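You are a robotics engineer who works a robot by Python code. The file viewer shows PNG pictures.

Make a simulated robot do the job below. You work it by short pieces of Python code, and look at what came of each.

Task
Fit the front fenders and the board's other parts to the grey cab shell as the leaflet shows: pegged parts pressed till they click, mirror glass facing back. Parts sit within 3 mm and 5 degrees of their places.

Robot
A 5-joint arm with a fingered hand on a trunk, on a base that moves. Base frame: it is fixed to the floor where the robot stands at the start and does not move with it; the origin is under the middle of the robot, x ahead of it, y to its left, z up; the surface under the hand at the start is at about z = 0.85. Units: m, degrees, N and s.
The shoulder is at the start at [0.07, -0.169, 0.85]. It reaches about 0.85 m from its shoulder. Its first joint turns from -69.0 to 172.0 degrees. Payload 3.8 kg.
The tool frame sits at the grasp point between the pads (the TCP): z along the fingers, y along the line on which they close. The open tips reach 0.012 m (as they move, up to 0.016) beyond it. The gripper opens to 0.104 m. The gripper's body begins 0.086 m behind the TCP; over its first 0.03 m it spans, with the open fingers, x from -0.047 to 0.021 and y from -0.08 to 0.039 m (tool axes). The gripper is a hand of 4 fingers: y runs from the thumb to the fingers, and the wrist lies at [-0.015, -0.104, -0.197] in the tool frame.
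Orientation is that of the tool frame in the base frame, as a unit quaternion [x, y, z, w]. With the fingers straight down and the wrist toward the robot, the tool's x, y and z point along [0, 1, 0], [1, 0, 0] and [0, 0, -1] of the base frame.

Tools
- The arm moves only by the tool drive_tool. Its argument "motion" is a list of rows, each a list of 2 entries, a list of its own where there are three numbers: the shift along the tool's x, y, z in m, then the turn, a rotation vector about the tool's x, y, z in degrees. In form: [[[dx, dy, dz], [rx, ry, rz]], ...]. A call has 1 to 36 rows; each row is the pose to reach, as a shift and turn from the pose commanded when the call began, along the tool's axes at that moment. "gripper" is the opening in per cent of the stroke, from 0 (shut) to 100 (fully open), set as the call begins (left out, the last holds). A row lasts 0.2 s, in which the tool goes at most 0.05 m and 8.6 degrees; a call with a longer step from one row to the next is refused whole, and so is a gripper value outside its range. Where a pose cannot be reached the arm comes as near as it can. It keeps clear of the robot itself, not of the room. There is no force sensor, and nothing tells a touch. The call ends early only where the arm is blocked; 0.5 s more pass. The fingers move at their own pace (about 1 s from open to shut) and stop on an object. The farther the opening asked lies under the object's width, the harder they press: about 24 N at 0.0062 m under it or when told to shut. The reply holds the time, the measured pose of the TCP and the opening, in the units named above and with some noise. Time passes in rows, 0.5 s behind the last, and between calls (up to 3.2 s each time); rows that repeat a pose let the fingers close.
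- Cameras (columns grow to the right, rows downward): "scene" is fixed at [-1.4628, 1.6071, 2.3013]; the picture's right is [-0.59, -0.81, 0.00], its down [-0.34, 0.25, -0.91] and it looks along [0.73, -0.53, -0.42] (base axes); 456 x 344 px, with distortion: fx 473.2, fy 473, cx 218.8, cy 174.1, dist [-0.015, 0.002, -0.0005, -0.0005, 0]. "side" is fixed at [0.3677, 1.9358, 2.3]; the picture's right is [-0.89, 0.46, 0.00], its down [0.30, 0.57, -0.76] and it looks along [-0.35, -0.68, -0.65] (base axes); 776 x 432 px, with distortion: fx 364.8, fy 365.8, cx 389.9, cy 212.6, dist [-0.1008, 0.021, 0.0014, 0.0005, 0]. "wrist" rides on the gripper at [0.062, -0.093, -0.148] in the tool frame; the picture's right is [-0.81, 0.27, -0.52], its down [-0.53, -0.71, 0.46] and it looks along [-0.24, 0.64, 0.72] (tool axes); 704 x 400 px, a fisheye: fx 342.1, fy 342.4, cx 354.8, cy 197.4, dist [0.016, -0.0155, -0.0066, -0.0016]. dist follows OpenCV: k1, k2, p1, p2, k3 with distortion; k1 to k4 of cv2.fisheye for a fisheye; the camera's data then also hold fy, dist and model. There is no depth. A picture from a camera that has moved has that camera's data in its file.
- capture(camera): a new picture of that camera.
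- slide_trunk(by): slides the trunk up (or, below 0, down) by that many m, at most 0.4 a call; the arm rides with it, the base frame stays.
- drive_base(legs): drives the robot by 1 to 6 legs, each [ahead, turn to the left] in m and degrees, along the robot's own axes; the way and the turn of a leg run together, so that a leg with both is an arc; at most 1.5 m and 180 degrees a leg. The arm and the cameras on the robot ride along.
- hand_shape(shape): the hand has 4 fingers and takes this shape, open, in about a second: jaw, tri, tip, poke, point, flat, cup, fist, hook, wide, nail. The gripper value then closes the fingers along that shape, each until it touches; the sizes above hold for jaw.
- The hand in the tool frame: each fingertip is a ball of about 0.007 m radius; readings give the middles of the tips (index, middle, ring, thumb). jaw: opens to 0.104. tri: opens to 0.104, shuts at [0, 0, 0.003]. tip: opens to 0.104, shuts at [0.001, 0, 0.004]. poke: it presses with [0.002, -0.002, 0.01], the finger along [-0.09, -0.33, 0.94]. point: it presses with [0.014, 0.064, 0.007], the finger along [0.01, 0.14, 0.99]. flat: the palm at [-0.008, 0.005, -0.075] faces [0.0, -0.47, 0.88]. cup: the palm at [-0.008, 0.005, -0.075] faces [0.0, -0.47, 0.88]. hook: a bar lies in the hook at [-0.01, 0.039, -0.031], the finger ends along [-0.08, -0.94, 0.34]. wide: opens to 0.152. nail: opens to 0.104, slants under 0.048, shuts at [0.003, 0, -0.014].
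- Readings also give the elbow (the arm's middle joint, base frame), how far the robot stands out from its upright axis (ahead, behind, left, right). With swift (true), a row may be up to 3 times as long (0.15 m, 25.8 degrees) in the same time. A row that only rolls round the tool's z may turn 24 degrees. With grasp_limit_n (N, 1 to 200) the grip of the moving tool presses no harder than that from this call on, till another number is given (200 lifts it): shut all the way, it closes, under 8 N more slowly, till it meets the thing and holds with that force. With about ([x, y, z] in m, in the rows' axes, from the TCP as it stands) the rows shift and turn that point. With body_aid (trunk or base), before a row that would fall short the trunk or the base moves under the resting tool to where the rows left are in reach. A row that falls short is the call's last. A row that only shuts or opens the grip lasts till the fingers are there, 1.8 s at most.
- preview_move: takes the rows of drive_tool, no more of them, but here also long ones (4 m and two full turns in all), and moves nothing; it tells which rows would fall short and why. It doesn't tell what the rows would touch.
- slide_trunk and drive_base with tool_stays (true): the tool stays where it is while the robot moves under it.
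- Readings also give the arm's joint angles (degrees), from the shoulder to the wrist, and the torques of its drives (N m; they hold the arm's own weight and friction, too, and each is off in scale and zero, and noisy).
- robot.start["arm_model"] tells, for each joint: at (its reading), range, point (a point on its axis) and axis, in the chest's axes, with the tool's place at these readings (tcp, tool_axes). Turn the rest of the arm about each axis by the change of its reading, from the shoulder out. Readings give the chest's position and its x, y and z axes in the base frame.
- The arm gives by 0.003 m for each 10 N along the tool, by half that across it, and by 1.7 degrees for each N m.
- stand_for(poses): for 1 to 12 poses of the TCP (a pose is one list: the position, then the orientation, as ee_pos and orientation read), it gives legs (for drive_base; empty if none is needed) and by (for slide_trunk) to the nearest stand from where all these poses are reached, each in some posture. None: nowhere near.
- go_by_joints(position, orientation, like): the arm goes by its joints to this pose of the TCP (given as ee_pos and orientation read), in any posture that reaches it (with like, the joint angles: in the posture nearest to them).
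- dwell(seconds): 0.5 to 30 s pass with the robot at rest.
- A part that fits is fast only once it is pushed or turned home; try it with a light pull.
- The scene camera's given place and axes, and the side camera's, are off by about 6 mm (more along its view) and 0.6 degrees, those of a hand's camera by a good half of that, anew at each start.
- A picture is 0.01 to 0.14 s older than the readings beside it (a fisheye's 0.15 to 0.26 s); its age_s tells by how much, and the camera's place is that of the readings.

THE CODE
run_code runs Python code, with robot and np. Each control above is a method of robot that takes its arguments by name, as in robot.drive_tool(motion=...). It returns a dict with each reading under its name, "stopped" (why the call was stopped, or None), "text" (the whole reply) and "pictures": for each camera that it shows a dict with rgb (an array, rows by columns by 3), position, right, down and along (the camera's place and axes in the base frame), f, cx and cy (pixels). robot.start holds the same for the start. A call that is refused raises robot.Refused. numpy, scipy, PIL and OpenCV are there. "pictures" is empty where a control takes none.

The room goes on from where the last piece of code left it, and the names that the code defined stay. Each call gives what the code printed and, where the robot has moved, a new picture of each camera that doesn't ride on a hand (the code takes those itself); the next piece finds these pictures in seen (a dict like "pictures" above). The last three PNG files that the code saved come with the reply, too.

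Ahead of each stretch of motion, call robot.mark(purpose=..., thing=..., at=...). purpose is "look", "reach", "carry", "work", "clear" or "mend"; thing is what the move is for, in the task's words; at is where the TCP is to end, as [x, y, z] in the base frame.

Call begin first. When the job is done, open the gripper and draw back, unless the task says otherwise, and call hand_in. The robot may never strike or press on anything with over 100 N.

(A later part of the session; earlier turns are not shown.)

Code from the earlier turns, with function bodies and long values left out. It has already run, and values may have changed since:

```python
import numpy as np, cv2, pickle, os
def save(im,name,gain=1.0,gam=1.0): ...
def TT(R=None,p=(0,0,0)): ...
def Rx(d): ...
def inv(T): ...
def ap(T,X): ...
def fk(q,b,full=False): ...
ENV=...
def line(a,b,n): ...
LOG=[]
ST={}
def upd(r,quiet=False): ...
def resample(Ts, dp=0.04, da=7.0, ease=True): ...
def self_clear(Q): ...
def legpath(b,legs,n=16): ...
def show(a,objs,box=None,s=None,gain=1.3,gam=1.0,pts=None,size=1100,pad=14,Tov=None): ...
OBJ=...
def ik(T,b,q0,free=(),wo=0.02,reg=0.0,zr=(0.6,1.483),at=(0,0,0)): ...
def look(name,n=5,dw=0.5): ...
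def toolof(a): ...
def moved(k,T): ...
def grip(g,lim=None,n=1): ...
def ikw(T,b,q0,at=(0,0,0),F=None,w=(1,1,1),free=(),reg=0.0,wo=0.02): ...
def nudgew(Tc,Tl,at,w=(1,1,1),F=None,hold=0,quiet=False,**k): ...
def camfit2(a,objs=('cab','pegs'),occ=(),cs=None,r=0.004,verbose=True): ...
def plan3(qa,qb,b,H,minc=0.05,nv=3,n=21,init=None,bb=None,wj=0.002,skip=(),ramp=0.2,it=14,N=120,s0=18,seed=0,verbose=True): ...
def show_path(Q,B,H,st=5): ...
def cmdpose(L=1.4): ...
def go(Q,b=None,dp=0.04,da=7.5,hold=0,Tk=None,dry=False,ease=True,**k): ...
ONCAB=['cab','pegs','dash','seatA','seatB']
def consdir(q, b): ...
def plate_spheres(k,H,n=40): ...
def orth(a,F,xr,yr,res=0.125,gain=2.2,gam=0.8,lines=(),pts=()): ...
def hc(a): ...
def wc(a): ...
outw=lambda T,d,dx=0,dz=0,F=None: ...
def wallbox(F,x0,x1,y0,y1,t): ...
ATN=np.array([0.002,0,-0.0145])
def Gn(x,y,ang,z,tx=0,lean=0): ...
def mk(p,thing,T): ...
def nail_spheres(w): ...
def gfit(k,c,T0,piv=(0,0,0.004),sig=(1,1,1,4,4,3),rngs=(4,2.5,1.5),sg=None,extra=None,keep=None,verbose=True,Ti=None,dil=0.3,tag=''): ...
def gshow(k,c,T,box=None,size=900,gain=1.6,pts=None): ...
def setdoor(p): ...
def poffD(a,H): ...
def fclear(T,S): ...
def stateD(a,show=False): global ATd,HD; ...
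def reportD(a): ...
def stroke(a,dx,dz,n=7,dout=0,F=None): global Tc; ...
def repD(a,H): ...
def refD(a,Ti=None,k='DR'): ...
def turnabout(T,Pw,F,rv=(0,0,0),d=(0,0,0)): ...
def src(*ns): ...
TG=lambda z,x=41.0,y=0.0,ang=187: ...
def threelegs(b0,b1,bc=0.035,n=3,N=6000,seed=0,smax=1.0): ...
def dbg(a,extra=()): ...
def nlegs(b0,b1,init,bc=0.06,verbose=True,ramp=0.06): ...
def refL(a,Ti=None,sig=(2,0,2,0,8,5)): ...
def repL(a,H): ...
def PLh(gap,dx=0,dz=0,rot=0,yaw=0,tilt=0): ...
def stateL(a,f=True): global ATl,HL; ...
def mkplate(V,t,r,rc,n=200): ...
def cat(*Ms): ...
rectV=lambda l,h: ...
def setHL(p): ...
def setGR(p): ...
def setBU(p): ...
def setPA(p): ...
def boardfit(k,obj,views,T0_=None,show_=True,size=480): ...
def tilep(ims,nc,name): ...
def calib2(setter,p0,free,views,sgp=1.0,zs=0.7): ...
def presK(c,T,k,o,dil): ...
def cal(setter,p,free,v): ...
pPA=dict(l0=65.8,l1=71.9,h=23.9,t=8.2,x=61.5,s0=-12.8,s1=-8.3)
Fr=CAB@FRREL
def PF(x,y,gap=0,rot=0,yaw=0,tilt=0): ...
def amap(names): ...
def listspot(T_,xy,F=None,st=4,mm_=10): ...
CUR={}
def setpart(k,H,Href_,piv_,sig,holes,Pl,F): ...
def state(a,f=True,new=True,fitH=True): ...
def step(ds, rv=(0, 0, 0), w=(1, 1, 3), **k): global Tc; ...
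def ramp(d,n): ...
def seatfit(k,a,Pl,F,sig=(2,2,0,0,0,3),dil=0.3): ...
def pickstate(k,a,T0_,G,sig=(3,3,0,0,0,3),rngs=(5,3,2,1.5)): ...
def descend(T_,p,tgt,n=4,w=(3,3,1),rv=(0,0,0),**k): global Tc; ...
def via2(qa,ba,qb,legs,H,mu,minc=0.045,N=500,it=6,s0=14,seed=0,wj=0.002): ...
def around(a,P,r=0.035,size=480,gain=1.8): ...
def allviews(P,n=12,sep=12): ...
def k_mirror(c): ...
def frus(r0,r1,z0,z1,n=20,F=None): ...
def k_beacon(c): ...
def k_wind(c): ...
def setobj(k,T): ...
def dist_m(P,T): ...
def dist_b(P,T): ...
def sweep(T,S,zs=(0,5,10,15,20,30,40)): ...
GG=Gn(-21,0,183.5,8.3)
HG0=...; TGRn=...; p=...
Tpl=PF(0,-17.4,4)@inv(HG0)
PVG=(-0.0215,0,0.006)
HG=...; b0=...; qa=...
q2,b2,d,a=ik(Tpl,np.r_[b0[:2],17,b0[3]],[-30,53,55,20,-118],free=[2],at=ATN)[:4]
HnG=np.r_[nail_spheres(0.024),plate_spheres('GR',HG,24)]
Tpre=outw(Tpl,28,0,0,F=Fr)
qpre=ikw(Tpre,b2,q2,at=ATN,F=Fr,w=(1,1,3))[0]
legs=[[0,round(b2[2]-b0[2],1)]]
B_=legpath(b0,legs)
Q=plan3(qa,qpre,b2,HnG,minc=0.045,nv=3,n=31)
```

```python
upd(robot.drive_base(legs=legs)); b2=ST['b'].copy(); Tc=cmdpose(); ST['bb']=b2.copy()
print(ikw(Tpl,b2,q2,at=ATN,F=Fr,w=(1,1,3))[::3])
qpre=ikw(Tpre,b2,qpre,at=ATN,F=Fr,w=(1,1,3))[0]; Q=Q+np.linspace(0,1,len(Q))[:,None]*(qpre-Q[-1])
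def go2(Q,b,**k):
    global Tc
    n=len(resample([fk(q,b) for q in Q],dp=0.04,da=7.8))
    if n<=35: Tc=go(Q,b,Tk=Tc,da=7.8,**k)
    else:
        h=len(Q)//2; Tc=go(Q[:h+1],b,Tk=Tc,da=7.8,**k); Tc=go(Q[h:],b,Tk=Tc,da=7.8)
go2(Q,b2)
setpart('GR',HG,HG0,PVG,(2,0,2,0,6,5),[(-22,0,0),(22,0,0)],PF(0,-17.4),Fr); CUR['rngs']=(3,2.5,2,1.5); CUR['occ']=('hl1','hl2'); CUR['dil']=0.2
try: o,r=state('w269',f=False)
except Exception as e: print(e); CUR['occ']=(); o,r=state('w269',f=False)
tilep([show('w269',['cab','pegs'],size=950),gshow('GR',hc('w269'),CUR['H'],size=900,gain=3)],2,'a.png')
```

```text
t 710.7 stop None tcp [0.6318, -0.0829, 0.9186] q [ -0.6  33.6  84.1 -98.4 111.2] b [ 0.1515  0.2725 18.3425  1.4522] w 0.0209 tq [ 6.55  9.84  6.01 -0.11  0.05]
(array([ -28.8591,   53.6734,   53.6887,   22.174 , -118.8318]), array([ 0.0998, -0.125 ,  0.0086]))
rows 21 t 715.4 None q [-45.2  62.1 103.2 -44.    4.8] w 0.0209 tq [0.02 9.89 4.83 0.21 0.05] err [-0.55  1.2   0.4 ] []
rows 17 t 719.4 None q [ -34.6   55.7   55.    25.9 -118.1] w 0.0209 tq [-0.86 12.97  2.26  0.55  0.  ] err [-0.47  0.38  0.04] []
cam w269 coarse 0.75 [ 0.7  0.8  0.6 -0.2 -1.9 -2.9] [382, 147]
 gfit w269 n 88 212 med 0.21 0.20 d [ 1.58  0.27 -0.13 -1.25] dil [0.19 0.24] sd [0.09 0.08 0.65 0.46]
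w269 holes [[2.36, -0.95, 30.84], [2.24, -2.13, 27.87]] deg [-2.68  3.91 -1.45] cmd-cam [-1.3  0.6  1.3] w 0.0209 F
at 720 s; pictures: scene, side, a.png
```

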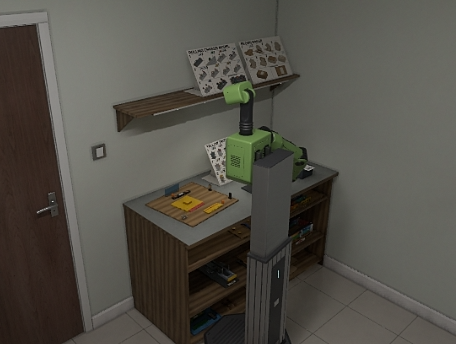

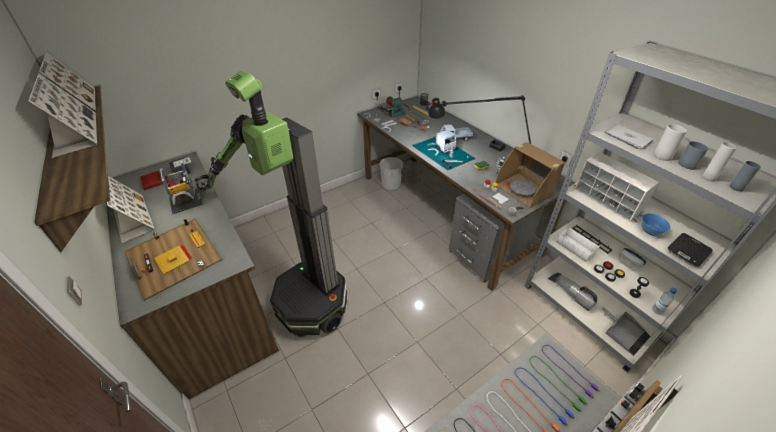

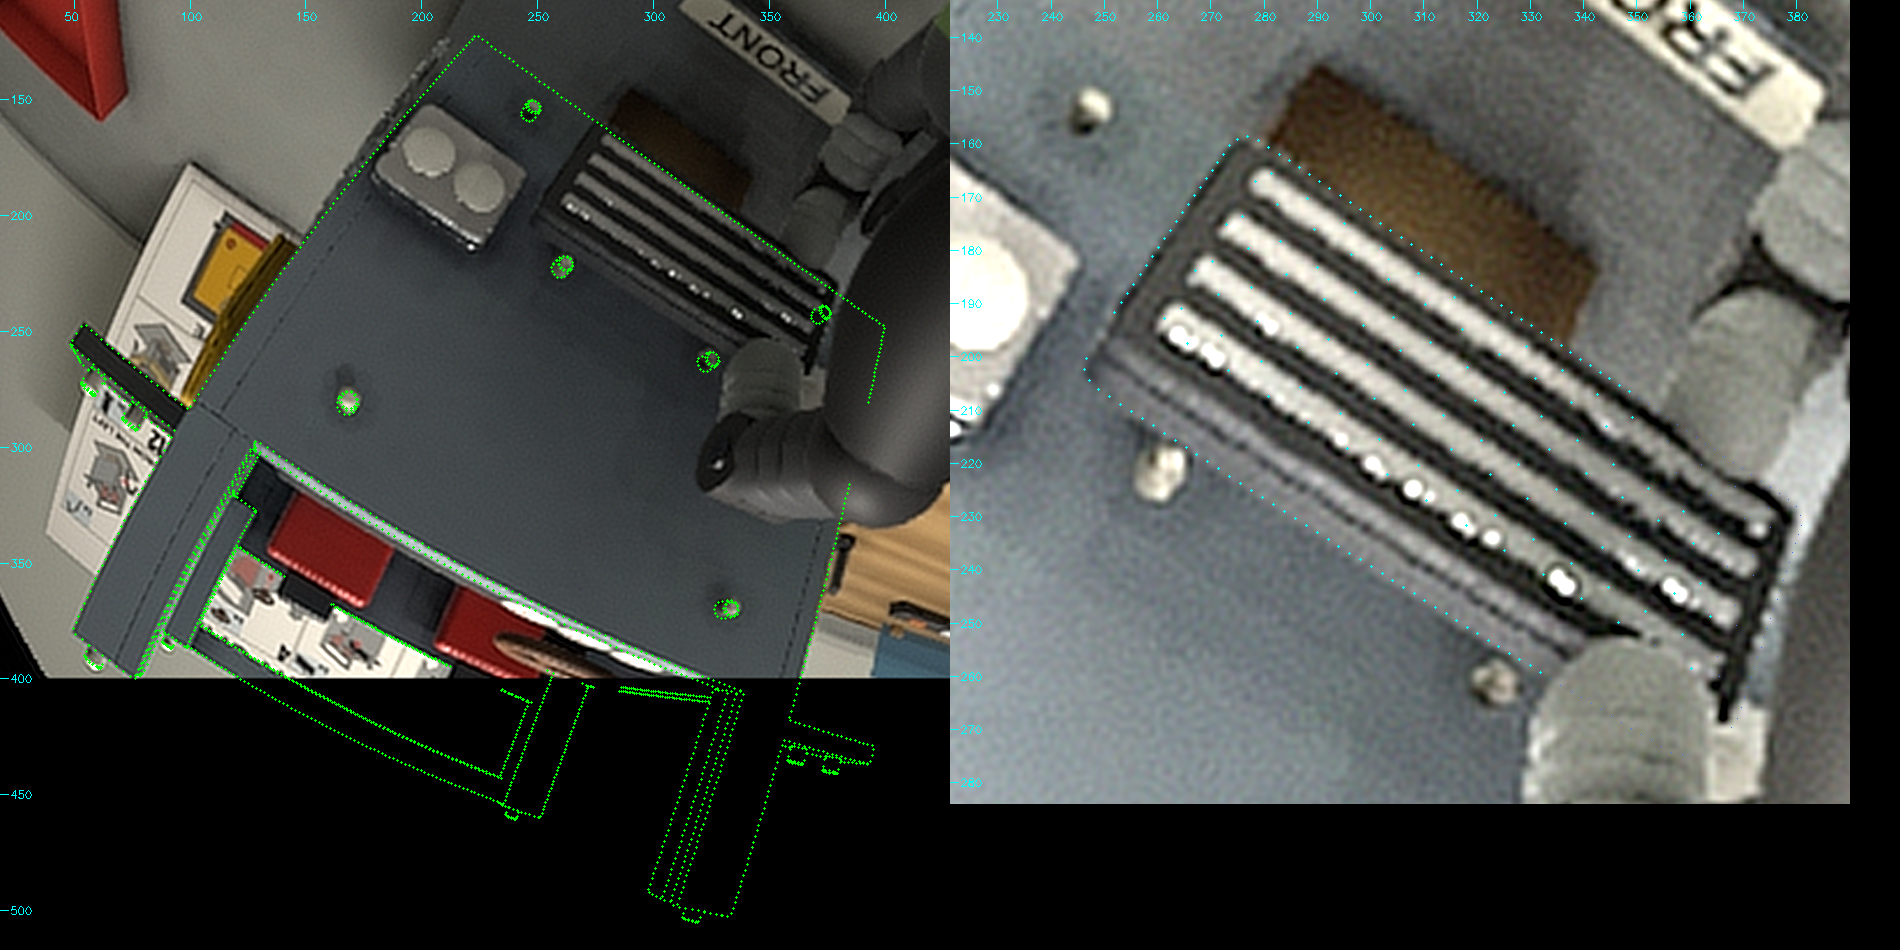

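```python
def approach(o,r,gap,lat=(0,0),w=(1,1,3),ts=(0.4,0.75,0.92,1.0),rw=(1,1,1)):
    global Tc
    d_=np.array([*lat,gap])-o.mean(0); Tk=Tc.copy(); Pp=ap(Tk,CUR['at'])
    Tc=nudgew(Tc,[turnabout(Tk,Pp,CUR['F'],rv=-r*np.array(rw)*min(1,t*1.4),d=d_*[min(1,t*1.4),min(1,t*1.4),t]) for t in ts],CUR['at'],w=w,F=CUR['F'])
approach(o,r,8.5,w=(1,2,3)); o,r=state('w270',f=False); base_=LOG[-2:]
save(gshow('GR',hc('w270'),CUR['H'],size=900,gain=3),'a.png')
```

```text
end q [ -31.8   55.2   57.    19.6 -118.1] mm 0.00 deg [-2.12  0.54 -0.14]
nudge t 720.9 None w 0.0209 tq [-0.05 12.85  2.6   0.45 -0.05] []
cam w270 coarse 0.74 [-0.5 -0.2  0.4 -3.3 -1.7 -0.9] [489, 116]
 gfit w270 n 80 214 med 0.33 0.22 d [ 1.61  0.26  0.43 -1.66] dil [0.07 0.23] sd [0.1  0.08 0.74 0.53]
w270 holes [[-0.12, 0.79, 8.75], [-0.13, 0.21, 7.9]] deg [-2.08  1.13 -0.73] cmd-cam [-1.2 -0.1  1.2] w 0.0209 F
at 721 s; pictures: scene, side, a.png
```

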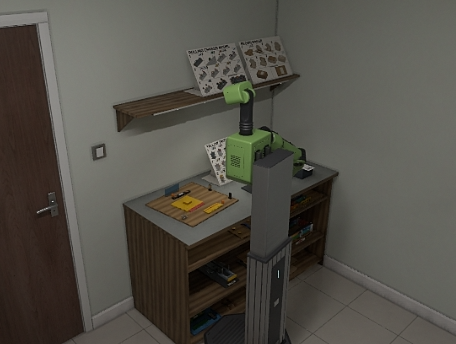

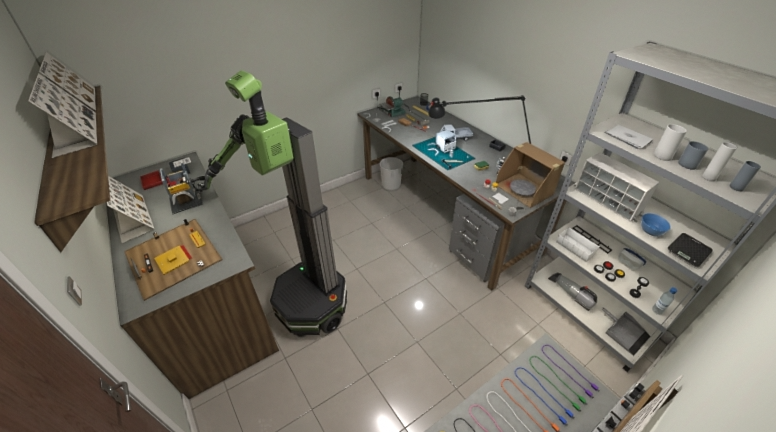

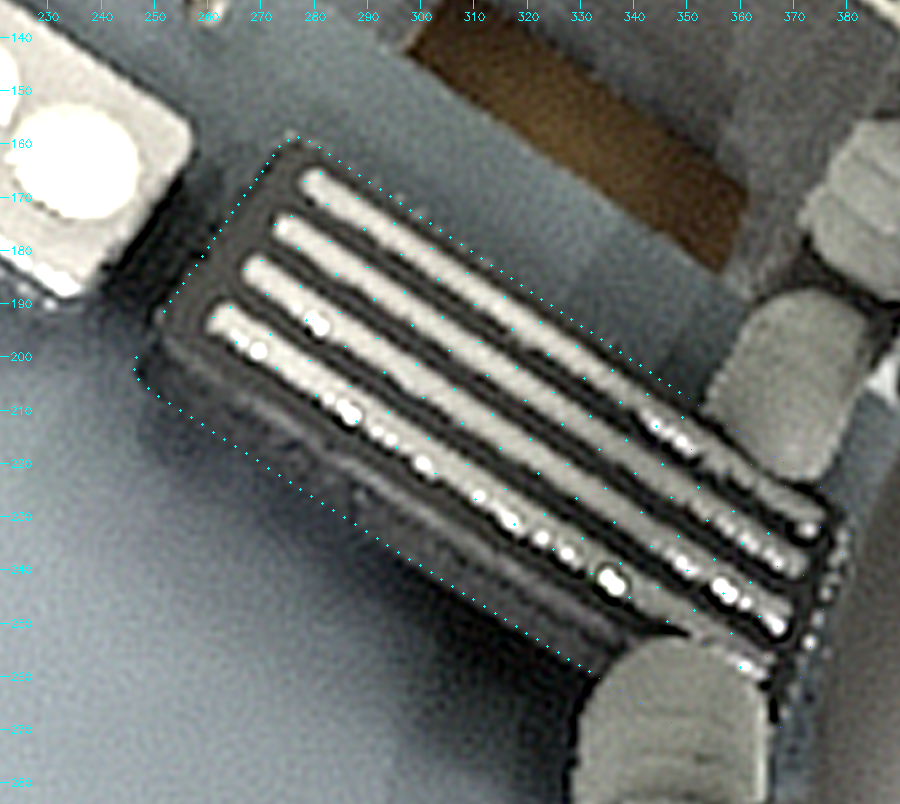

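```python
step([(0,-0.4,-1.5),(0,-0.4,-3.0),(0,-0.4,-4.3)],rv=(0,0,0.5),w=(1,2,3)); o,r=state('w271')
```

```text
end q [ -30.4   54.4   56.1   19.6 -119.4] mm 0.00 deg [ 0.81 -0.21  0.06]
nudge t 722.2 None w 0.0209 tq [ 0.24 13.38  2.27  0.52 -0.05] []
cam w271 coarse 0.76 [ 0.   0.1  0.5 -2.7 -1.8 -2.1] [513, 109]
 gfit w271 n 77 211 med 0.23 0.19 d [ 1.49  0.3  -0.93 -1.07] dil [0.03 0.3 ] sd [0.1  0.08 0.67 0.48]
w271 holes [[0.02, -0.02, 4.26], [0.02, 0.37, 4.55]] deg [-1.18 -0.38  0.51] cmd-cam [-1.4  0.   1.4] w 0.0209 F [-0.  -0.3 -0.6]
at 723 s; pictures: scene, side
```

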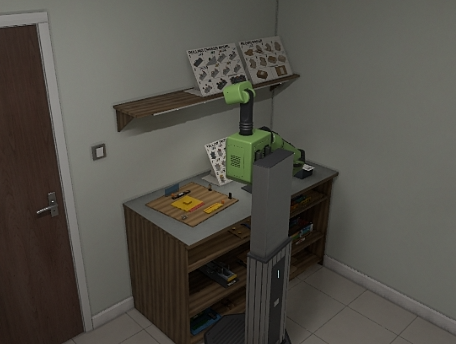

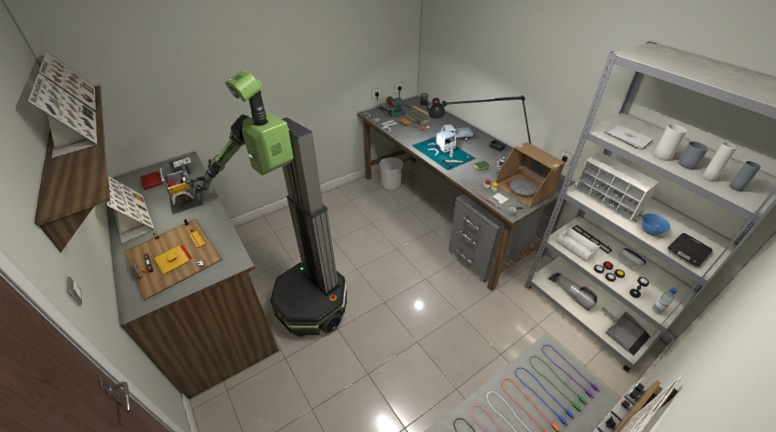

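```python
step(ramp((0,-0.1,-2.8),3),rv=(0,0.5,0),w=(1,2,3)); o,r=state('w272')
```

```text
end q [ -29.1   53.7   54.7   20.9 -120.6] mm 0.00 deg [ 1.03 -0.29  0.08]
nudge t 723.7 None w 0.0211 tq [ 0.75 13.34  2.89  0.59 -0.15] []
cam w272 coarse 0.75 [-0.2 -0.4 -0.5 -3.1 -1.2 -2. ] [508, 112]
 gfit w272 n 87 209 med 0.27 0.20 d [ 1.51  0.55 -2.43 -0.96] dil [0.16 0.22] sd [0.12 0.09 0.75 0.54]
w272 holes [[0.17, -0.41, 1.57], [0.14, 0.17, 2.97]] deg [-0.11 -1.82  0.74] cmd-cam [-1.3  0.3  1.6] w 0.0211 F [-0.2 -0.1 -1.4]
at 724 s; pictures: scene, side
```

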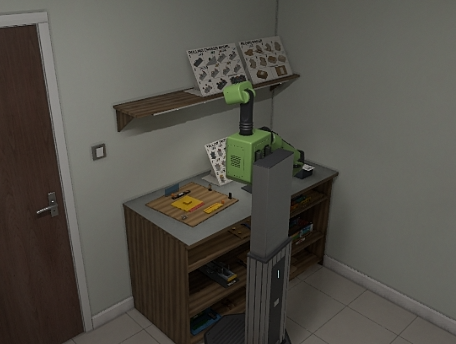

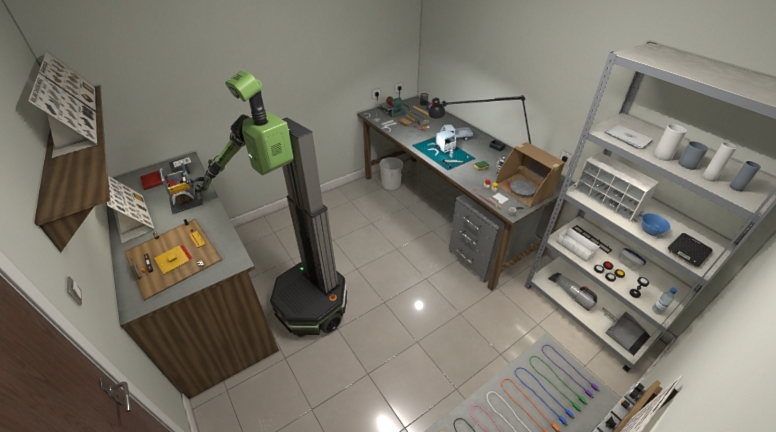

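```python
mk('work','grille',Tc)
step(ramp((0,0,-4.6),4),rv=(-0.6,0.8,0),w=(1,2,3)); o,r=state('w273'); seatfit('GR','w273',CUR['Pl'],Fr)
save(gshow('GR',wc('w273'),CUR['Pl'],size=900,gain=3),'a.png')
```

```text
end q [ -27.2   52.8   52.6   22.5 -122.1] mm 0.01 deg [ 2.07 -0.65  0.16]
nudge t 725.2 None w 0.0215 tq [ 2.57 15.19  3.43  0.46 -0.08] []
cam w273 coarse 0.77 [ 1.4 -0.4  0.1 -4.2 -0.6 -1.2] [536, 125]
 gfit w273 n 72 212 med 0.18 0.19 d [ 1.34  0.06 -2.29 -0.43] dil [0.04 0.33] sd [0.1  0.08 0.71 0.51]
w273 holes [[-0.16, -0.64, 0.25], [-0.19, 0.34, 1.38]] deg [ 1.47 -1.47  1.29] cmd-cam [-1.2  0.5 -2.1] w 0.0215 F [ 2.6 -2.5 -8.1]
w273 if flush: [-0.36 -0.94  0.  ] [-0.   -0.    0.37]
at 726 s; pictures: scene, side, a.png
```

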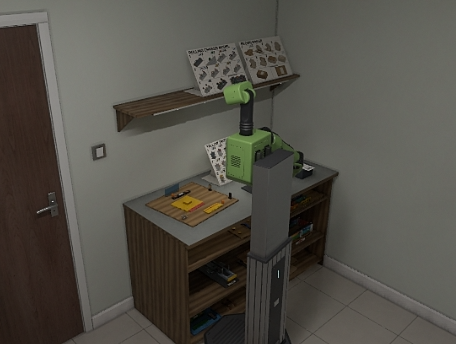

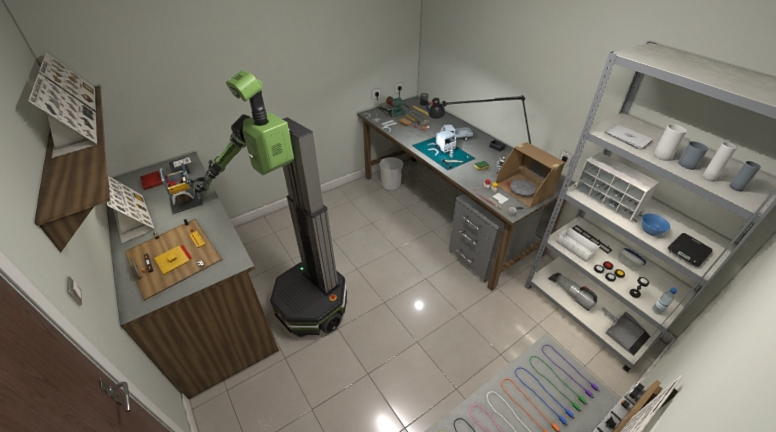

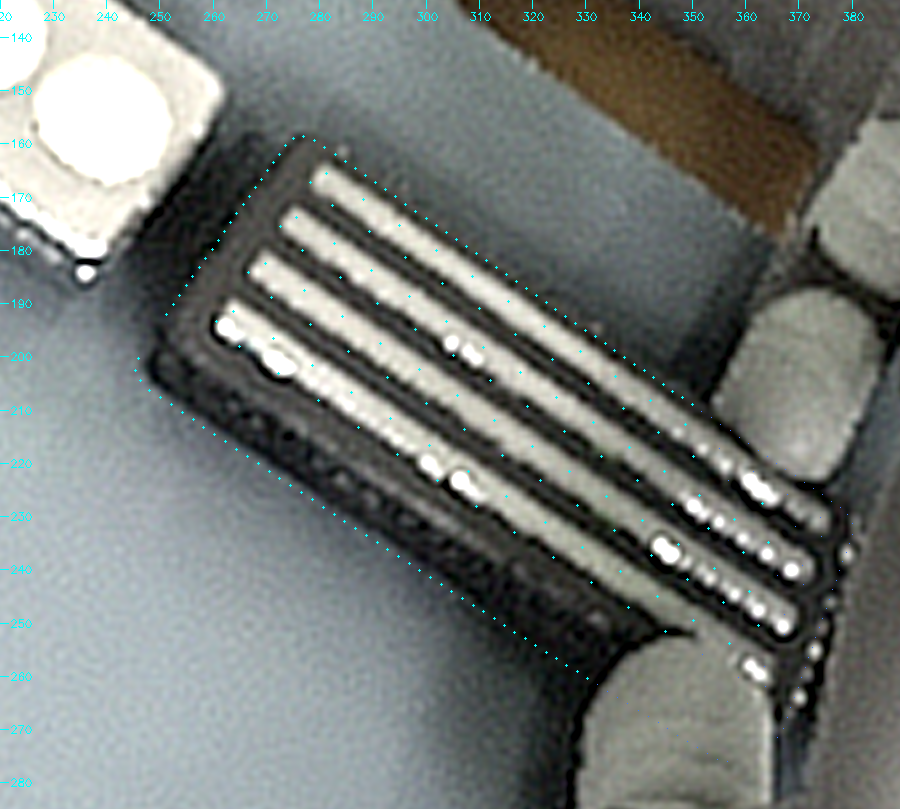

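```python
step([(0,0,2.0),(0,0,3.8),(0,0,5.0),(0,0,6.0)],w=(1,2,3)); o,r=state('w274'); seatfit('GR','w274',CUR['Pl'],Fr)
for a in ('w271','w272'): seatfit('GR',a,CUR['Pl'],Fr)
```

```text
end q [ -29.2   53.7   54.2   21.8 -121. ] mm 0.00 deg [-1.31  0.4  -0.1 ]
nudge t 726.8 None w 0.0206 tq [-2.32 12.95  2.58  0.62 -0.06] []
cam w274 coarse 0.75 [-0.3  0.3  0.4 -2.9 -1.1 -1.3] [515, 115]
 gfit w274 n 85 207 med 0.21 0.22 d [ 1.29  0.38 -0.27 -2.05] dil [0.19 0.31] sd [0.13 0.09 0.81 0.58]
w274 holes [[-0.41, -0.17, 1.58], [-0.42, -0.34, 0.75]] deg [-0.13  1.08 -0.23] cmd-cam [-1.2  0.1  3. ] w 0.0204 F [-1.6  3.4  5.3]
w274 if flush: [-0.29 -1.06  0.  ] [-0.   -0.    0.52]
w271 if flush: [ 0.51 -1.85 -0.  ] [-0.  -0.   0.5]
w272 if flush: [-0.19 -1.79 -0.  ] [ 0.   -0.   -0.53]
at 727 s; pictures: scene, side
```

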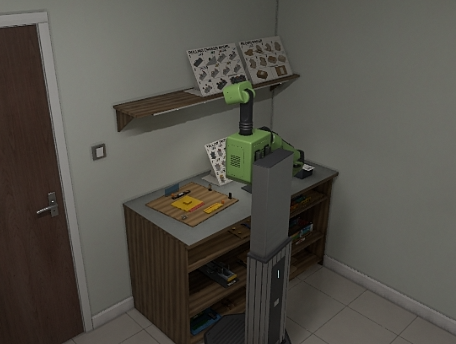

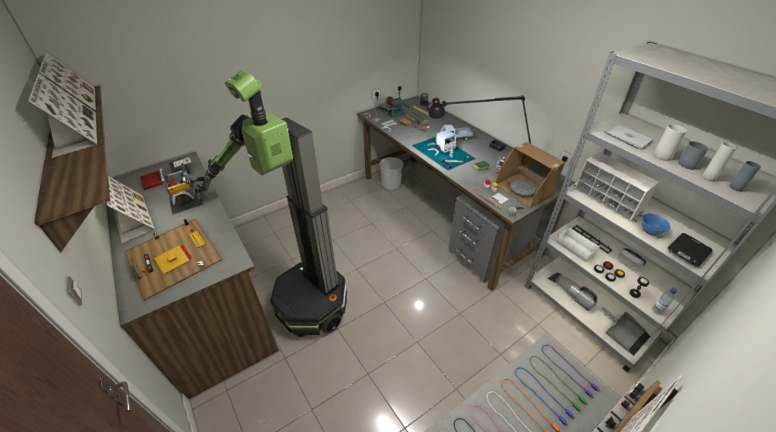

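```python
step([(0,0,1.3)],w=(1,2,3)); o,r=state('w275'); T_=seatfit('GR','w275',CUR['Pl'],Fr)
dy_=((T_[:3,3]-CUR['Pl'][:3,3])@Fr[:3,:3]*1000)[1]
if dy_>-1.35:
    Trel=outw(Tc,-2.8,F=Fr); Tout=outw(Trel,35,0,3,F=Fr); mk('clear','grille',Tout)
    Tc=nudgew(Tc,[Trel,Trel,outw(Trel,2,F=Fr)],ATN,w=(1,1,3),F=Fr,gripper=38,quiet=True)
    Tc=nudgew(Tc,[outw(Trel,16,0,1,F=Fr),Tout],ATN,w=(1,1,3),F=Fr); look('w276'); camfit2('w276',['cab','pegs'],occ=('hl1','hl2')); seatfit('GR','w276',CUR['Pl'],Fr); seatfit('HL','w276',PF(56.1,-17.3),Fr)
    save(orth('w276',Fr@TT(None,[0,0,0.009]),(-85,85),(-70,60),res=0.12,gain=2.4),'a.png')
```

```text
end q [ -29.6   53.9   54.5   21.7 -120.7] mm 0.00 deg [-0.29  0.08 -0.02]
nudge t 727.8 None w 0.0203 tq [-1.67 12.23  2.44  0.82 -0.13] []
cam w275 coarse 0.75 [-0.3 -0.4  1.2 -3.1 -1.  -1.2] [521, 123]
 gfit w275 n 81 208 med 0.18 0.21 d [ 1.3   0.43  0.21 -2.42] dil [0.12 0.28] sd [0.12 0.09 0.8  0.58]
w275 holes [[-0.62, 0.18, 1.83], [-0.64, -0.31, 0.75]] deg [-0.    1.41 -0.63] cmd-cam [-1.  -0.3  4.2] w 0.0203 F [-2.6  3.6  5.4]
w275 if flush: [-0.47 -1.    0.  ] [-0.    0.    0.41]
end q [ -36.7   56.9   55.8   27.1 -119.8] mm 0.01 deg [-3.35  5.64 -0.39]
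nudge t 730.2 None w 0.0406 tq [-0.82 12.    2.02  0.59 -0.04] []
cam w276 coarse 0.74 [-0.7  0.4  1.3 -1.8 -0.9 -3.3] [475, 172]
w276 if flush: [-0.13 -0.84 -0.  ] [-0.   -0.    0.34]
w276 if flush: [ 0.03 -0.03 -0.  ] [ 0.   -0.   -0.19]
at 731 s; pictures: scene, side, a.png
```

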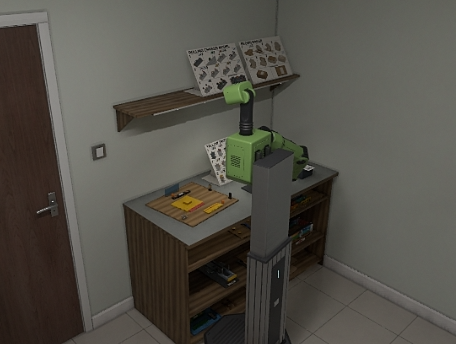

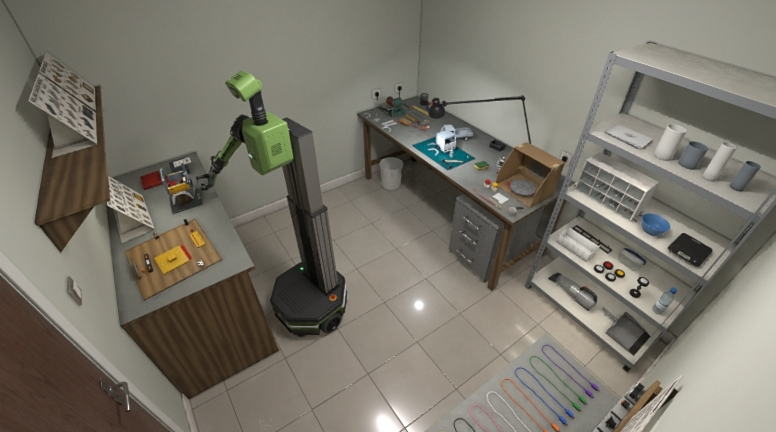

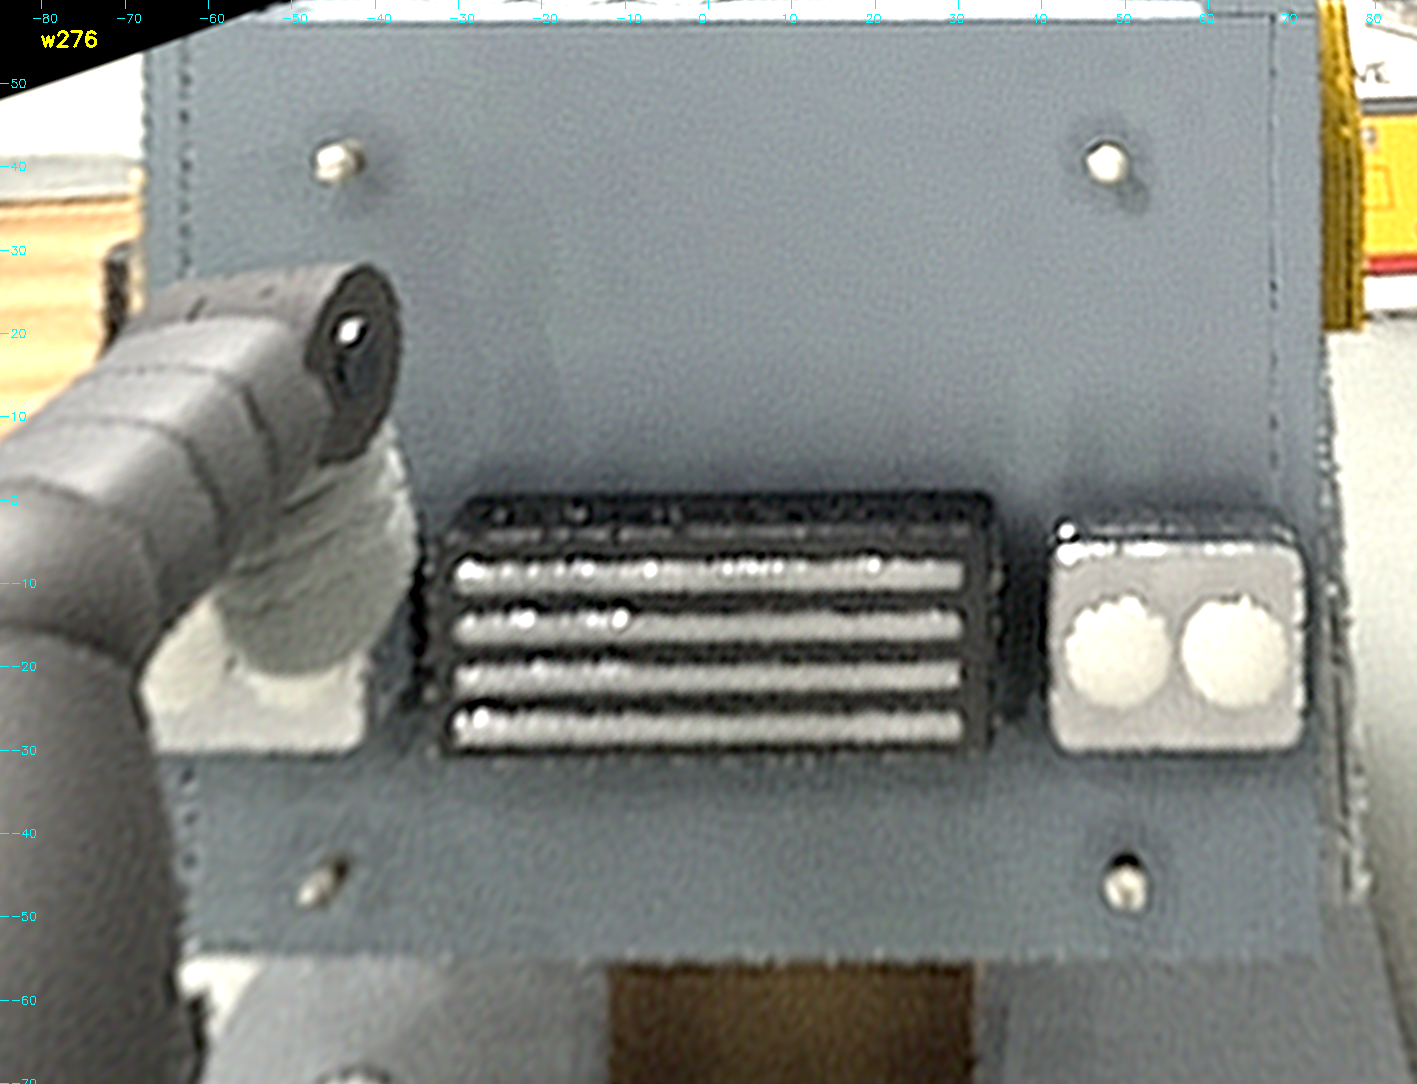

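```python
moved('grille',PF(0,-18.0)); ONCAB.append('grille'); ENV['a_grille']=wallbox(Fr,-34,34,-32,-4,9)
TPA=OBJ['panel']['T']@TT(None,[0.0003,0,0]); GP=Gn(0,0,180,8.3)
print('pick'); listspot(TPA@GP,ST['b'][:2],st=2)
XP=np.array([[-47.9,8,0],[47.9,8,0]])
def PPh(gap,tilt=0,dy=0): return Fr@TT(None,[0,(39+dy)/1000,gap/1000])@TT(Rx(-tilt),[0,0,0])@TT(None,[0,-0.008,0])
print(ap(inv(Fr)@PPh(2,5),np.array([[0,0.024,0],[0,-0.024,0]]))*1000)
print('place'); listspot(PPh(2,4.5)@GP,ST['b'][:2],F=Fr,st=2)
def dist_box(P,F,lo,hi,r=0.8):
    X=ap(inv(F),P[:,:3])*1000; c=(np.array(lo)+hi)/2; h=(np.array(hi)-lo)/2-r; return (np.linalg.norm(np.maximum(np.abs(X-c)-h,0),axis=1)-r-P[:,3]*1000).min()
def dense_nail(w):
    h=w/2+0.007; L=[[*P,0.0068] for P in line([0.0025,h,-0.0140],[0.0025,h+0.015,-0.0227],16)]+[[*P,r] for P,r in zip(line([0.002,-h-0.001,-0.015],[0.002,-h-0.021,-0.0265],16),np.interp(np.arange(16),[0,4,8,12,15],(0.0075,0.0083,0.0085,0.009,0.01)))]; return np.array(L)
for tl_ in (0,3,4,5,6,7):
    print(tl_,[ '%.1f'%dist_box(np.c_[ap(PPh(g,tl_)@GP,dense_nail(0.0425)[:,:3]),dense_nail(0.0425)[:,3]],Fr,(-34,-31.8,-5),(34,-3.8,8.3)) for g in (1,1.5,2,2.5,3)],'min gap %.1f'%(16*np.sin(np.radians(tl_))))
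```

```text
pick
    [-35.  43.  83. -24.  68.] [50.12  1.46] m [31.] cons [0.06 0.98 0.19] sing [0.054]
    [-40.  50.  93. -29.  76.] [49.16  1.42] m [26.] cons [ 0.08 -0.99 -0.11] sing [0.051]
    [-46.  59. 101. -34.  84.] [47.53  1.38] m [20.] cons [ 0.26 -0.97  0.01] sing [0.046]
    [-50.  70. 109. -38.  94.] [44.91  1.34] m [16.] cons [ 0.51 -0.84  0.17] sing [0.035]
    [-54.  84. 115. -41. 105.] [40.81  1.3 ] m [12.] cons [ 0.86 -0.29  0.42] sing [0.021]
[[-0.     54.9391  0.6055]
 [ 0.      7.1218  4.789 ]]
place
    [ -37.   63.   60.   19. -108.] [17.81  1.46] m [29.] cons [-0.54  0.68 -0.49] sing [0.04]
    [ -40.   71.   70.   13. -104.] [12.74  1.42] m [26.] cons [-0.55  0.68 -0.48] sing [0.042]
    [-41.  79.  78.   9. -99.] [8.07 1.38] m [25.] cons [-0.31  0.81 -0.51] sing [0.044]
    [-42.  87.  84.   7. -93.] [3.66 1.34] m [24.] cons [ 0.57  0.74 -0.36] sing [0.045]
    [ 159.  128.   60. -101.   81.] [56.81  1.32] m [11.] cons [-0.85 -0.49  0.21] sing [0.057]
    [ 158.  127.   62. -104.   83.] [57.37  1.3 ] m [11.] cons [-0.83 -0.51  0.23] sing [0.058]
    [-40. 103.  91.   5. -82.] [-4.25  1.26] m [26.] cons [ 0.94  0.31 -0.12] sing [0.049]
    [-39. 111.  93.   7. -77.] [-7.63  1.22] m [27.] cons [ 0.93  0.33 -0.17] sing [0.049]
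    [-37. 117.  94.   9. -72.] [-10.51   1.18] m [29.] cons [-0.89 -0.39  0.23] sing [0.049]
    [-34. 123.  94.  12. -68.] [-12.88   1.14] m [24.] cons [-0.84 -0.45  0.3 ] sing [0.049]
    [-32. 128.  93.  15. -63.] [-14.74   1.1 ] m [19.] cons [-0.78 -0.51  0.36] sing [0.049]
    [-29. 132.  91.  19. -60.] [-16.11   1.06] m [15.] cons [-0.7  -0.56  0.43] sing [0.048]
    [-27. 136.  89.  24. -56.] [-17.02   1.02] m [11.] cons [-0.63 -0.61  0.48] sing [0.048]
0 ['-2.8', '-2.3', '-1.9', '-1.5', '-1.1'] min gap 0.0
3 ['-0.7', '-0.2', '0.2', '0.6', '1.0'] min gap 0.8
4 ['0.0', '0.5', '0.9', '1.3', '1.7'] min gap 1.1
5 ['0.7', '1.1', '1.5', '2.0', '2.4'] min gap 1.4
6 ['1.4', '1.8', '2.2', '2.6', '3.0'] min gap 1.7
7 ['2.1', '2.5', '2.9', '3.3', '3.7'] min gap 1.9
at 731 s; pictures: none, as the robot has not moved
```

```python
b0=ST['b'].copy()
for hd in (-10,-5,0,5,10,15,20,30,40,45,48):
    for q0_ in ([0,10,100,-60,20],[-40,55,100,-35,80]):
        q,b_,d,a=ik(TPA@GP,np.r_[b0[:2],hd,1.38],q0_,free=[3],at=ATN)[:4]; print(hd,q.round(0),b_[3].round(3),'%.1f %.1f'%(d,a),'self %.3f'%self_clear(q[None])[0],end=' | ')
    print()
```

```text
-10 [ 18. -15. 102. -86. -24.] 1.236 0.0 0.0 self -0.017 | -10 [ 18. -15. 102. -86. -24.] 1.236 0.0 0.0 self -0.017 | 
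-5 [  35.  -11.  116. -115.  -16.] 1.074 0.0 1.0 self -0.008 | -5 [  35.  -11.  116. -115.  -16.] 1.074 0.0 1.0 self -0.008 | 
0 [  32.   -5.  119. -115.  -12.] 1.087 0.1 4.2 self 0.008 | 0 [  32.   -5.  119. -115.  -12.] 1.087 0.1 4.2 self 0.008 | 
5 [ 10.   1.  65. -38.  -8.] 1.483 0.1 6.9 self 0.031 | 5 [ 10.   1.  65. -38.  -8.] 1.483 0.1 6.9 self 0.031 | 
10 [  6.   5.  69. -38.  -1.] 1.483 0.1 7.4 self 0.043 | 10 [  6.   5.  69. -38.  -1.] 1.483 0.1 7.4 self 0.043 | 
15 [  2.  10.  72. -37.   6.] 1.483 0.1 7.8 self 0.055 | 15 [  2.  10.  72. -37.   6.] 1.483 0.1 7.8 self 0.055 | 
20 [ -2.  14.  74. -36.  13.] 1.483 0.1 7.9 self 0.066 | 20 [ -2.  14.  74. -36.  13.] 1.483 0.1 7.9 self 0.066 | 
30 [-11.  23.  78. -31.  29.] 1.483 0.1 7.0 self 0.089 | 30 [-11.  23.  78. -31.  29.] 1.483 0.1 7.0 self 0.089 | 
40 [-21.  32.  79. -26.  47.] 1.483 0.0 4.4 self 0.111 | 40 [-55.  86. 116. -41. 107.] 1.299 0.0 0.0 self 0.189 | 
45 [-26.  36.  79. -24.  56.] 1.483 0.0 2.5 self 0.117 | 45 [-50.  69. 109. -38.  93.] 1.346 0.0 0.0 self 0.174 | 
48 [-44.  56.  99. -33.  82.] 1.395 0.0 0.0 self 0.151 | 48 [-44.  56.  99. -33.  82.] 1.395 0.0 0.0 self 0.151 |
at 731 s; pictures: none, as the robot has not moved
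```

```python
qa=ST['q'].copy()
q1,b1,d,a=ik(TPA@GP,np.r_[b0[:2],48,1.40],[-44,56,99,-33,82],free=[2],at=ATN)[:4]; print(q1.round(1),b1.round(3))
legs=[[0,round(b1[2]-b0[2],1)]]; Hn=nail_spheres(0.05)
qv=via3(qa,b0,q1,legs,Hn,[-42,58,85,0,-20],minc=0.05,N=300)
Qa=np.linspace(qa,qv,17); show_path(Qa,np.tile(b0,(17,1)),Hn,st=4)
B_=legpath(b0,legs,n=30); show_path(np.tile(qv,(len(B_),1)),B_,Hn,st=8)
Qb=np.linspace(qv,q1,17); show_path(Qb,np.tile(B_[-1],(17,1)),Hn,st=4)
```

```text
[-43.7  55.2  98.3 -32.2  80.6] [ 0.151  0.273 48.231  1.4  ]
via cost 1.37 [-53.  60.  85.  20.  23.] short 0.009 [ 0.518 -0.097  0.91 ] [0.654 0.135 0.91 ]
[[ -37.      57.      56.      27.    -120.       0.626   -0.251    0.96     0.033]
 [ -41.      58.      63.      25.     -84.       0.614   -0.232    0.946    0.038]
 [ -45.      59.      71.      24.     -49.       0.59    -0.2      0.927    0.051]
 [ -49.      59.      78.      22.     -13.       0.556   -0.154    0.912    0.059]
 [ -53.      60.      85.      20.      23.       0.518   -0.097    0.91     0.064]]
len 0.20 {'bench': 0.0446, 'c_floor': 0.0396, 'c_front': 0.0327, 'c_plate': 0.057, 'c_sideL': 0.0529, 'c_fpL': 0.0561, 'dash': 0.0522, 'a_F2a': 0.0534, 'a_hl1': 0.0348, 'a_grille': 0.0334} self 0.156 margin 13
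[[-53.     60.     85.     20.     23.      0.518  -0.097   0.91    0.064]
 [-53.     60.     85.     20.     23.      0.568  -0.041   0.91    0.062]
 [-53.     60.     85.     20.     23.      0.608   0.022   0.91    0.062]
 [-53.     60.     85.     20.     23.      0.639   0.09    0.91    0.059]]
len 0.27 {'board': 0.0554, 'p_panel': 0.0537} self 0.157 margin 13
[[-53.     60.     85.     20.     23.      0.654   0.135   0.91    0.054]
 [-50.     59.     89.      7.     37.      0.664   0.138   0.901   0.045]
 [-48.     58.     92.     -6.     52.      0.672   0.142   0.897   0.04 ]
 [-46.     56.     95.    -19.     66.      0.68    0.145   0.898   0.04 ]
 [-44.     55.     98.    -32.     81.      0.687   0.147   0.903   0.045]]
len 0.04 {'bench': 0.0531, 'board': 0.0465, 'p_panel': 0.0394, 'p_roof': 0.0597} self 0.149 margin 13
at 731 s; pictures: none, as the robot has not moved
```

```python
mk('reach','front panel',TPA@GP)
go2(Qa,b0,gripper=47)
upd(robot.drive_base(legs=legs)); bH=ST['b'].copy(); Tc=cmdpose(); ST['bb']=bH.copy()
q1,b1,d,a=ik(TPA@GP,np.r_[bH[:3],1.40],q1,free=[3],at=ATN)[:4]; print(q1.round(1),b1.round(3),d,a)
if bH[3]-b1[3]<0.04: b1[3]=bH[3]-0.04; q1,_,d,a=ikw(TPA@GP,b1,q1,at=ATN,F=TPA,w=(3,3,1)); print(q1.round(1),a)
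Qb=np.linspace(ST['q'],q1,17); show_path(Qb,np.tile(bH,(17,1)),Hn,st=16)
go2(Qb,bH); look('w277'); base_=LOG[-2:]
TPAn,p,r=pickstate('PA','w277',TPA,GP)
save(gshow('PA',wc('w277'),TPAn,size=1000,gain=1.2),'a.png')
```

```text
rows 20 t 735.1 None q [-52.8  60.6  85.9  19.8  22.7] w 0.049 tq [-2.13  9.    3.09  0.88  0.05] err [ 0.44  0.13 -0.31] []
t 737.1 stop None tcp [0.6526, 0.1328, 0.9103] q [-52.8  60.5  85.9  19.8  22.5] b [ 0.1511  0.271  47.9102  1.4533] w 0.0489 tq [-1.45  8.22  3.07  0.86 -0.03]
[-44.8  57.2 100.4 -33.5  82.6] [ 0.151  0.271 47.91   1.391] 1.1102230246251565e-13 4.088845539295493e-15
[[-53.     60.     86.     20.     22.      0.652   0.131   0.911   0.056]
 [-45.     57.    100.    -33.     83.      0.687   0.147   0.913   0.055]]
len 0.04 {'bench': 0.0579, 'board': 0.0513, 'p_panel': 0.0449} self 0.153 margin 13
rows 11 t 739.7 None q [-45.2  57.9 100.6 -33.4  83.3] w 0.0489 tq [-0.79  9.32  4.55  0.37  0.12] err [0.08 0.15 0.6 ] []
 gfit w277 n 192 163 med 0.20 0.18 d [ 0.11 -2.4  -0.07] dil [-0.24  0.06] sd [0.08 0.04 0.07]
w277 pinch at [-0.23  0.36 72.21] deg [ 0.07 -0.    0.16] tips [0.0008, 0.0305, -0.0141] [0.0012, -0.0325, -0.0133] w 0.0489 F [0. 0. 0.]
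at 740 s; pictures: scene, side, a.png
```

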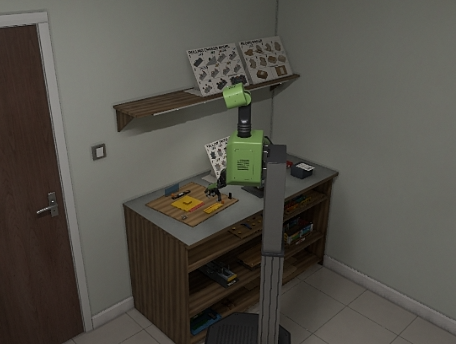

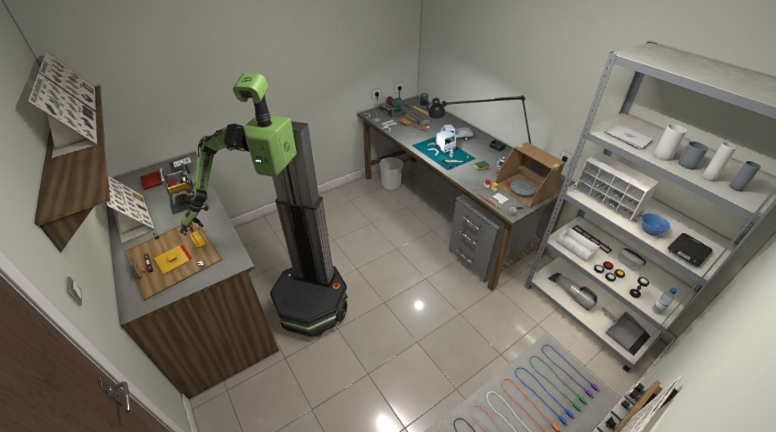

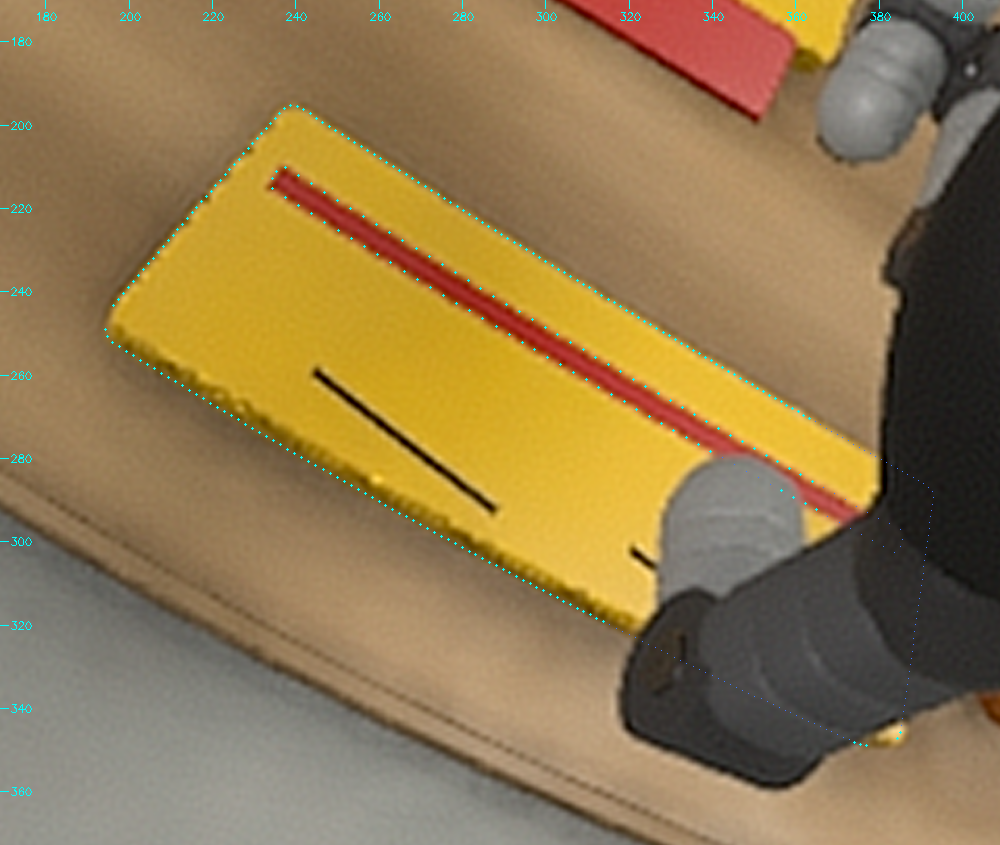

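```python
upd(robot.slide_trunk(by=-0.052),True); look('w278'); Tc=cmdpose(); ST['bb']=ST['b'].copy(); base_=LOG[-2:]
TPAn,p,r=pickstate('PA','w278',TPAn,GP)
v5,_=boardfit('PA','panel',['w277','w278','w97','w11','w217','w264'],T0_=TPAn,show_=False)
pP2=cal(setPA,pPA,['l0','l1','h','t','x','s0','s1'],v5[:5])
TPAn,p,r=pickstate('PA','w278',TPAn,GP)
tilep([gshow('PA',wc('w278'),TPAn,size=950,gain=1.2),gshow('PA',wc('w278'),TPAn,size=950,gain=1.5,box=(195,150,275,230))],2,'a.png')
```

```text
gfit w278 n 172 118 med 0.25 0.21 d [-0.47  1.61  0.08] dil [-0.34  0.1 ] sd [0.06 0.06 0.09]
w278 pinch at [-0.12 -0.43 19.01] deg [0.08 0.1  0.17] tips [0.0008, 0.0305, -0.0141] [0.0012, -0.0325, -0.0133] w 0.0489 F [0. 0. 0.]
 gfit w277 n 192 163 med 0.19 0.19 d [ 0.46 -1.62 -0.09] dil [-0.25  0.07] sd [0.08 0.04 0.07]
 gfit w278 n 171 118 med 0.25 0.21 d [0.01 0.   0.01] dil [-0.33  0.11] sd [0.06 0.06 0.09]
 gfit w97 n 299 212 med 0.28 0.28 d [-0.01  0.59  0.02] dil [-0.41 -0.04] sd [0.1  0.05 0.08]
 gfit w11 n 170 171 med 0.40 0.28 d [1.21 1.03 0.37] dil [-0.35  0.08] sd [0.18 0.06 0.12]
 gfit w217 n 149 211 med 0.23 0.05 d [-0.14 -0.66 -0.13] dil [-0.06  0.41] sd [0.19 0.13 0.18]
 gfit w264 n 67 26 med 0.21 0.45 d [-1.51 -0.58 -0.35] dil [-1.05  0.06] sd [0.09 0.23 0.22]
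{'l0': 66.5, 'l1': 72.75, 'h': 24.46, 't': 5.82, 'x': 62.27, 's0': -13.53, 's1': -8.82} med 0.14
[[-0.68 -1.37  0.02  0.05 -0.01 -1.29]
 [-0.73 -0.83  0.06  0.09  0.    0.35]
 [ 1.14 -1.65  0.02  0.28 -0.07  0.26]
 [ 0.53  1.59 -0.36 -0.75  0.01  0.01]
 [-1.11  4.97 -0.01 -0.09  0.36 -0.04]]
 gfit w278 n 171 121 med 0.21 0.12 d [-0.77 -1.05  0.05] dil [0.24 0.02] sd [0.06 0.05 0.08]
w278 pinch at [ 0.66  0.62 19.01] deg [0.08 0.1  0.13] tips [0.0008, 0.0305, -0.0141] [0.0012, -0.0325, -0.0133] w 0.0489 F [0. 0. 0.]
at 742 s; pictures: scene, side, a.png
```

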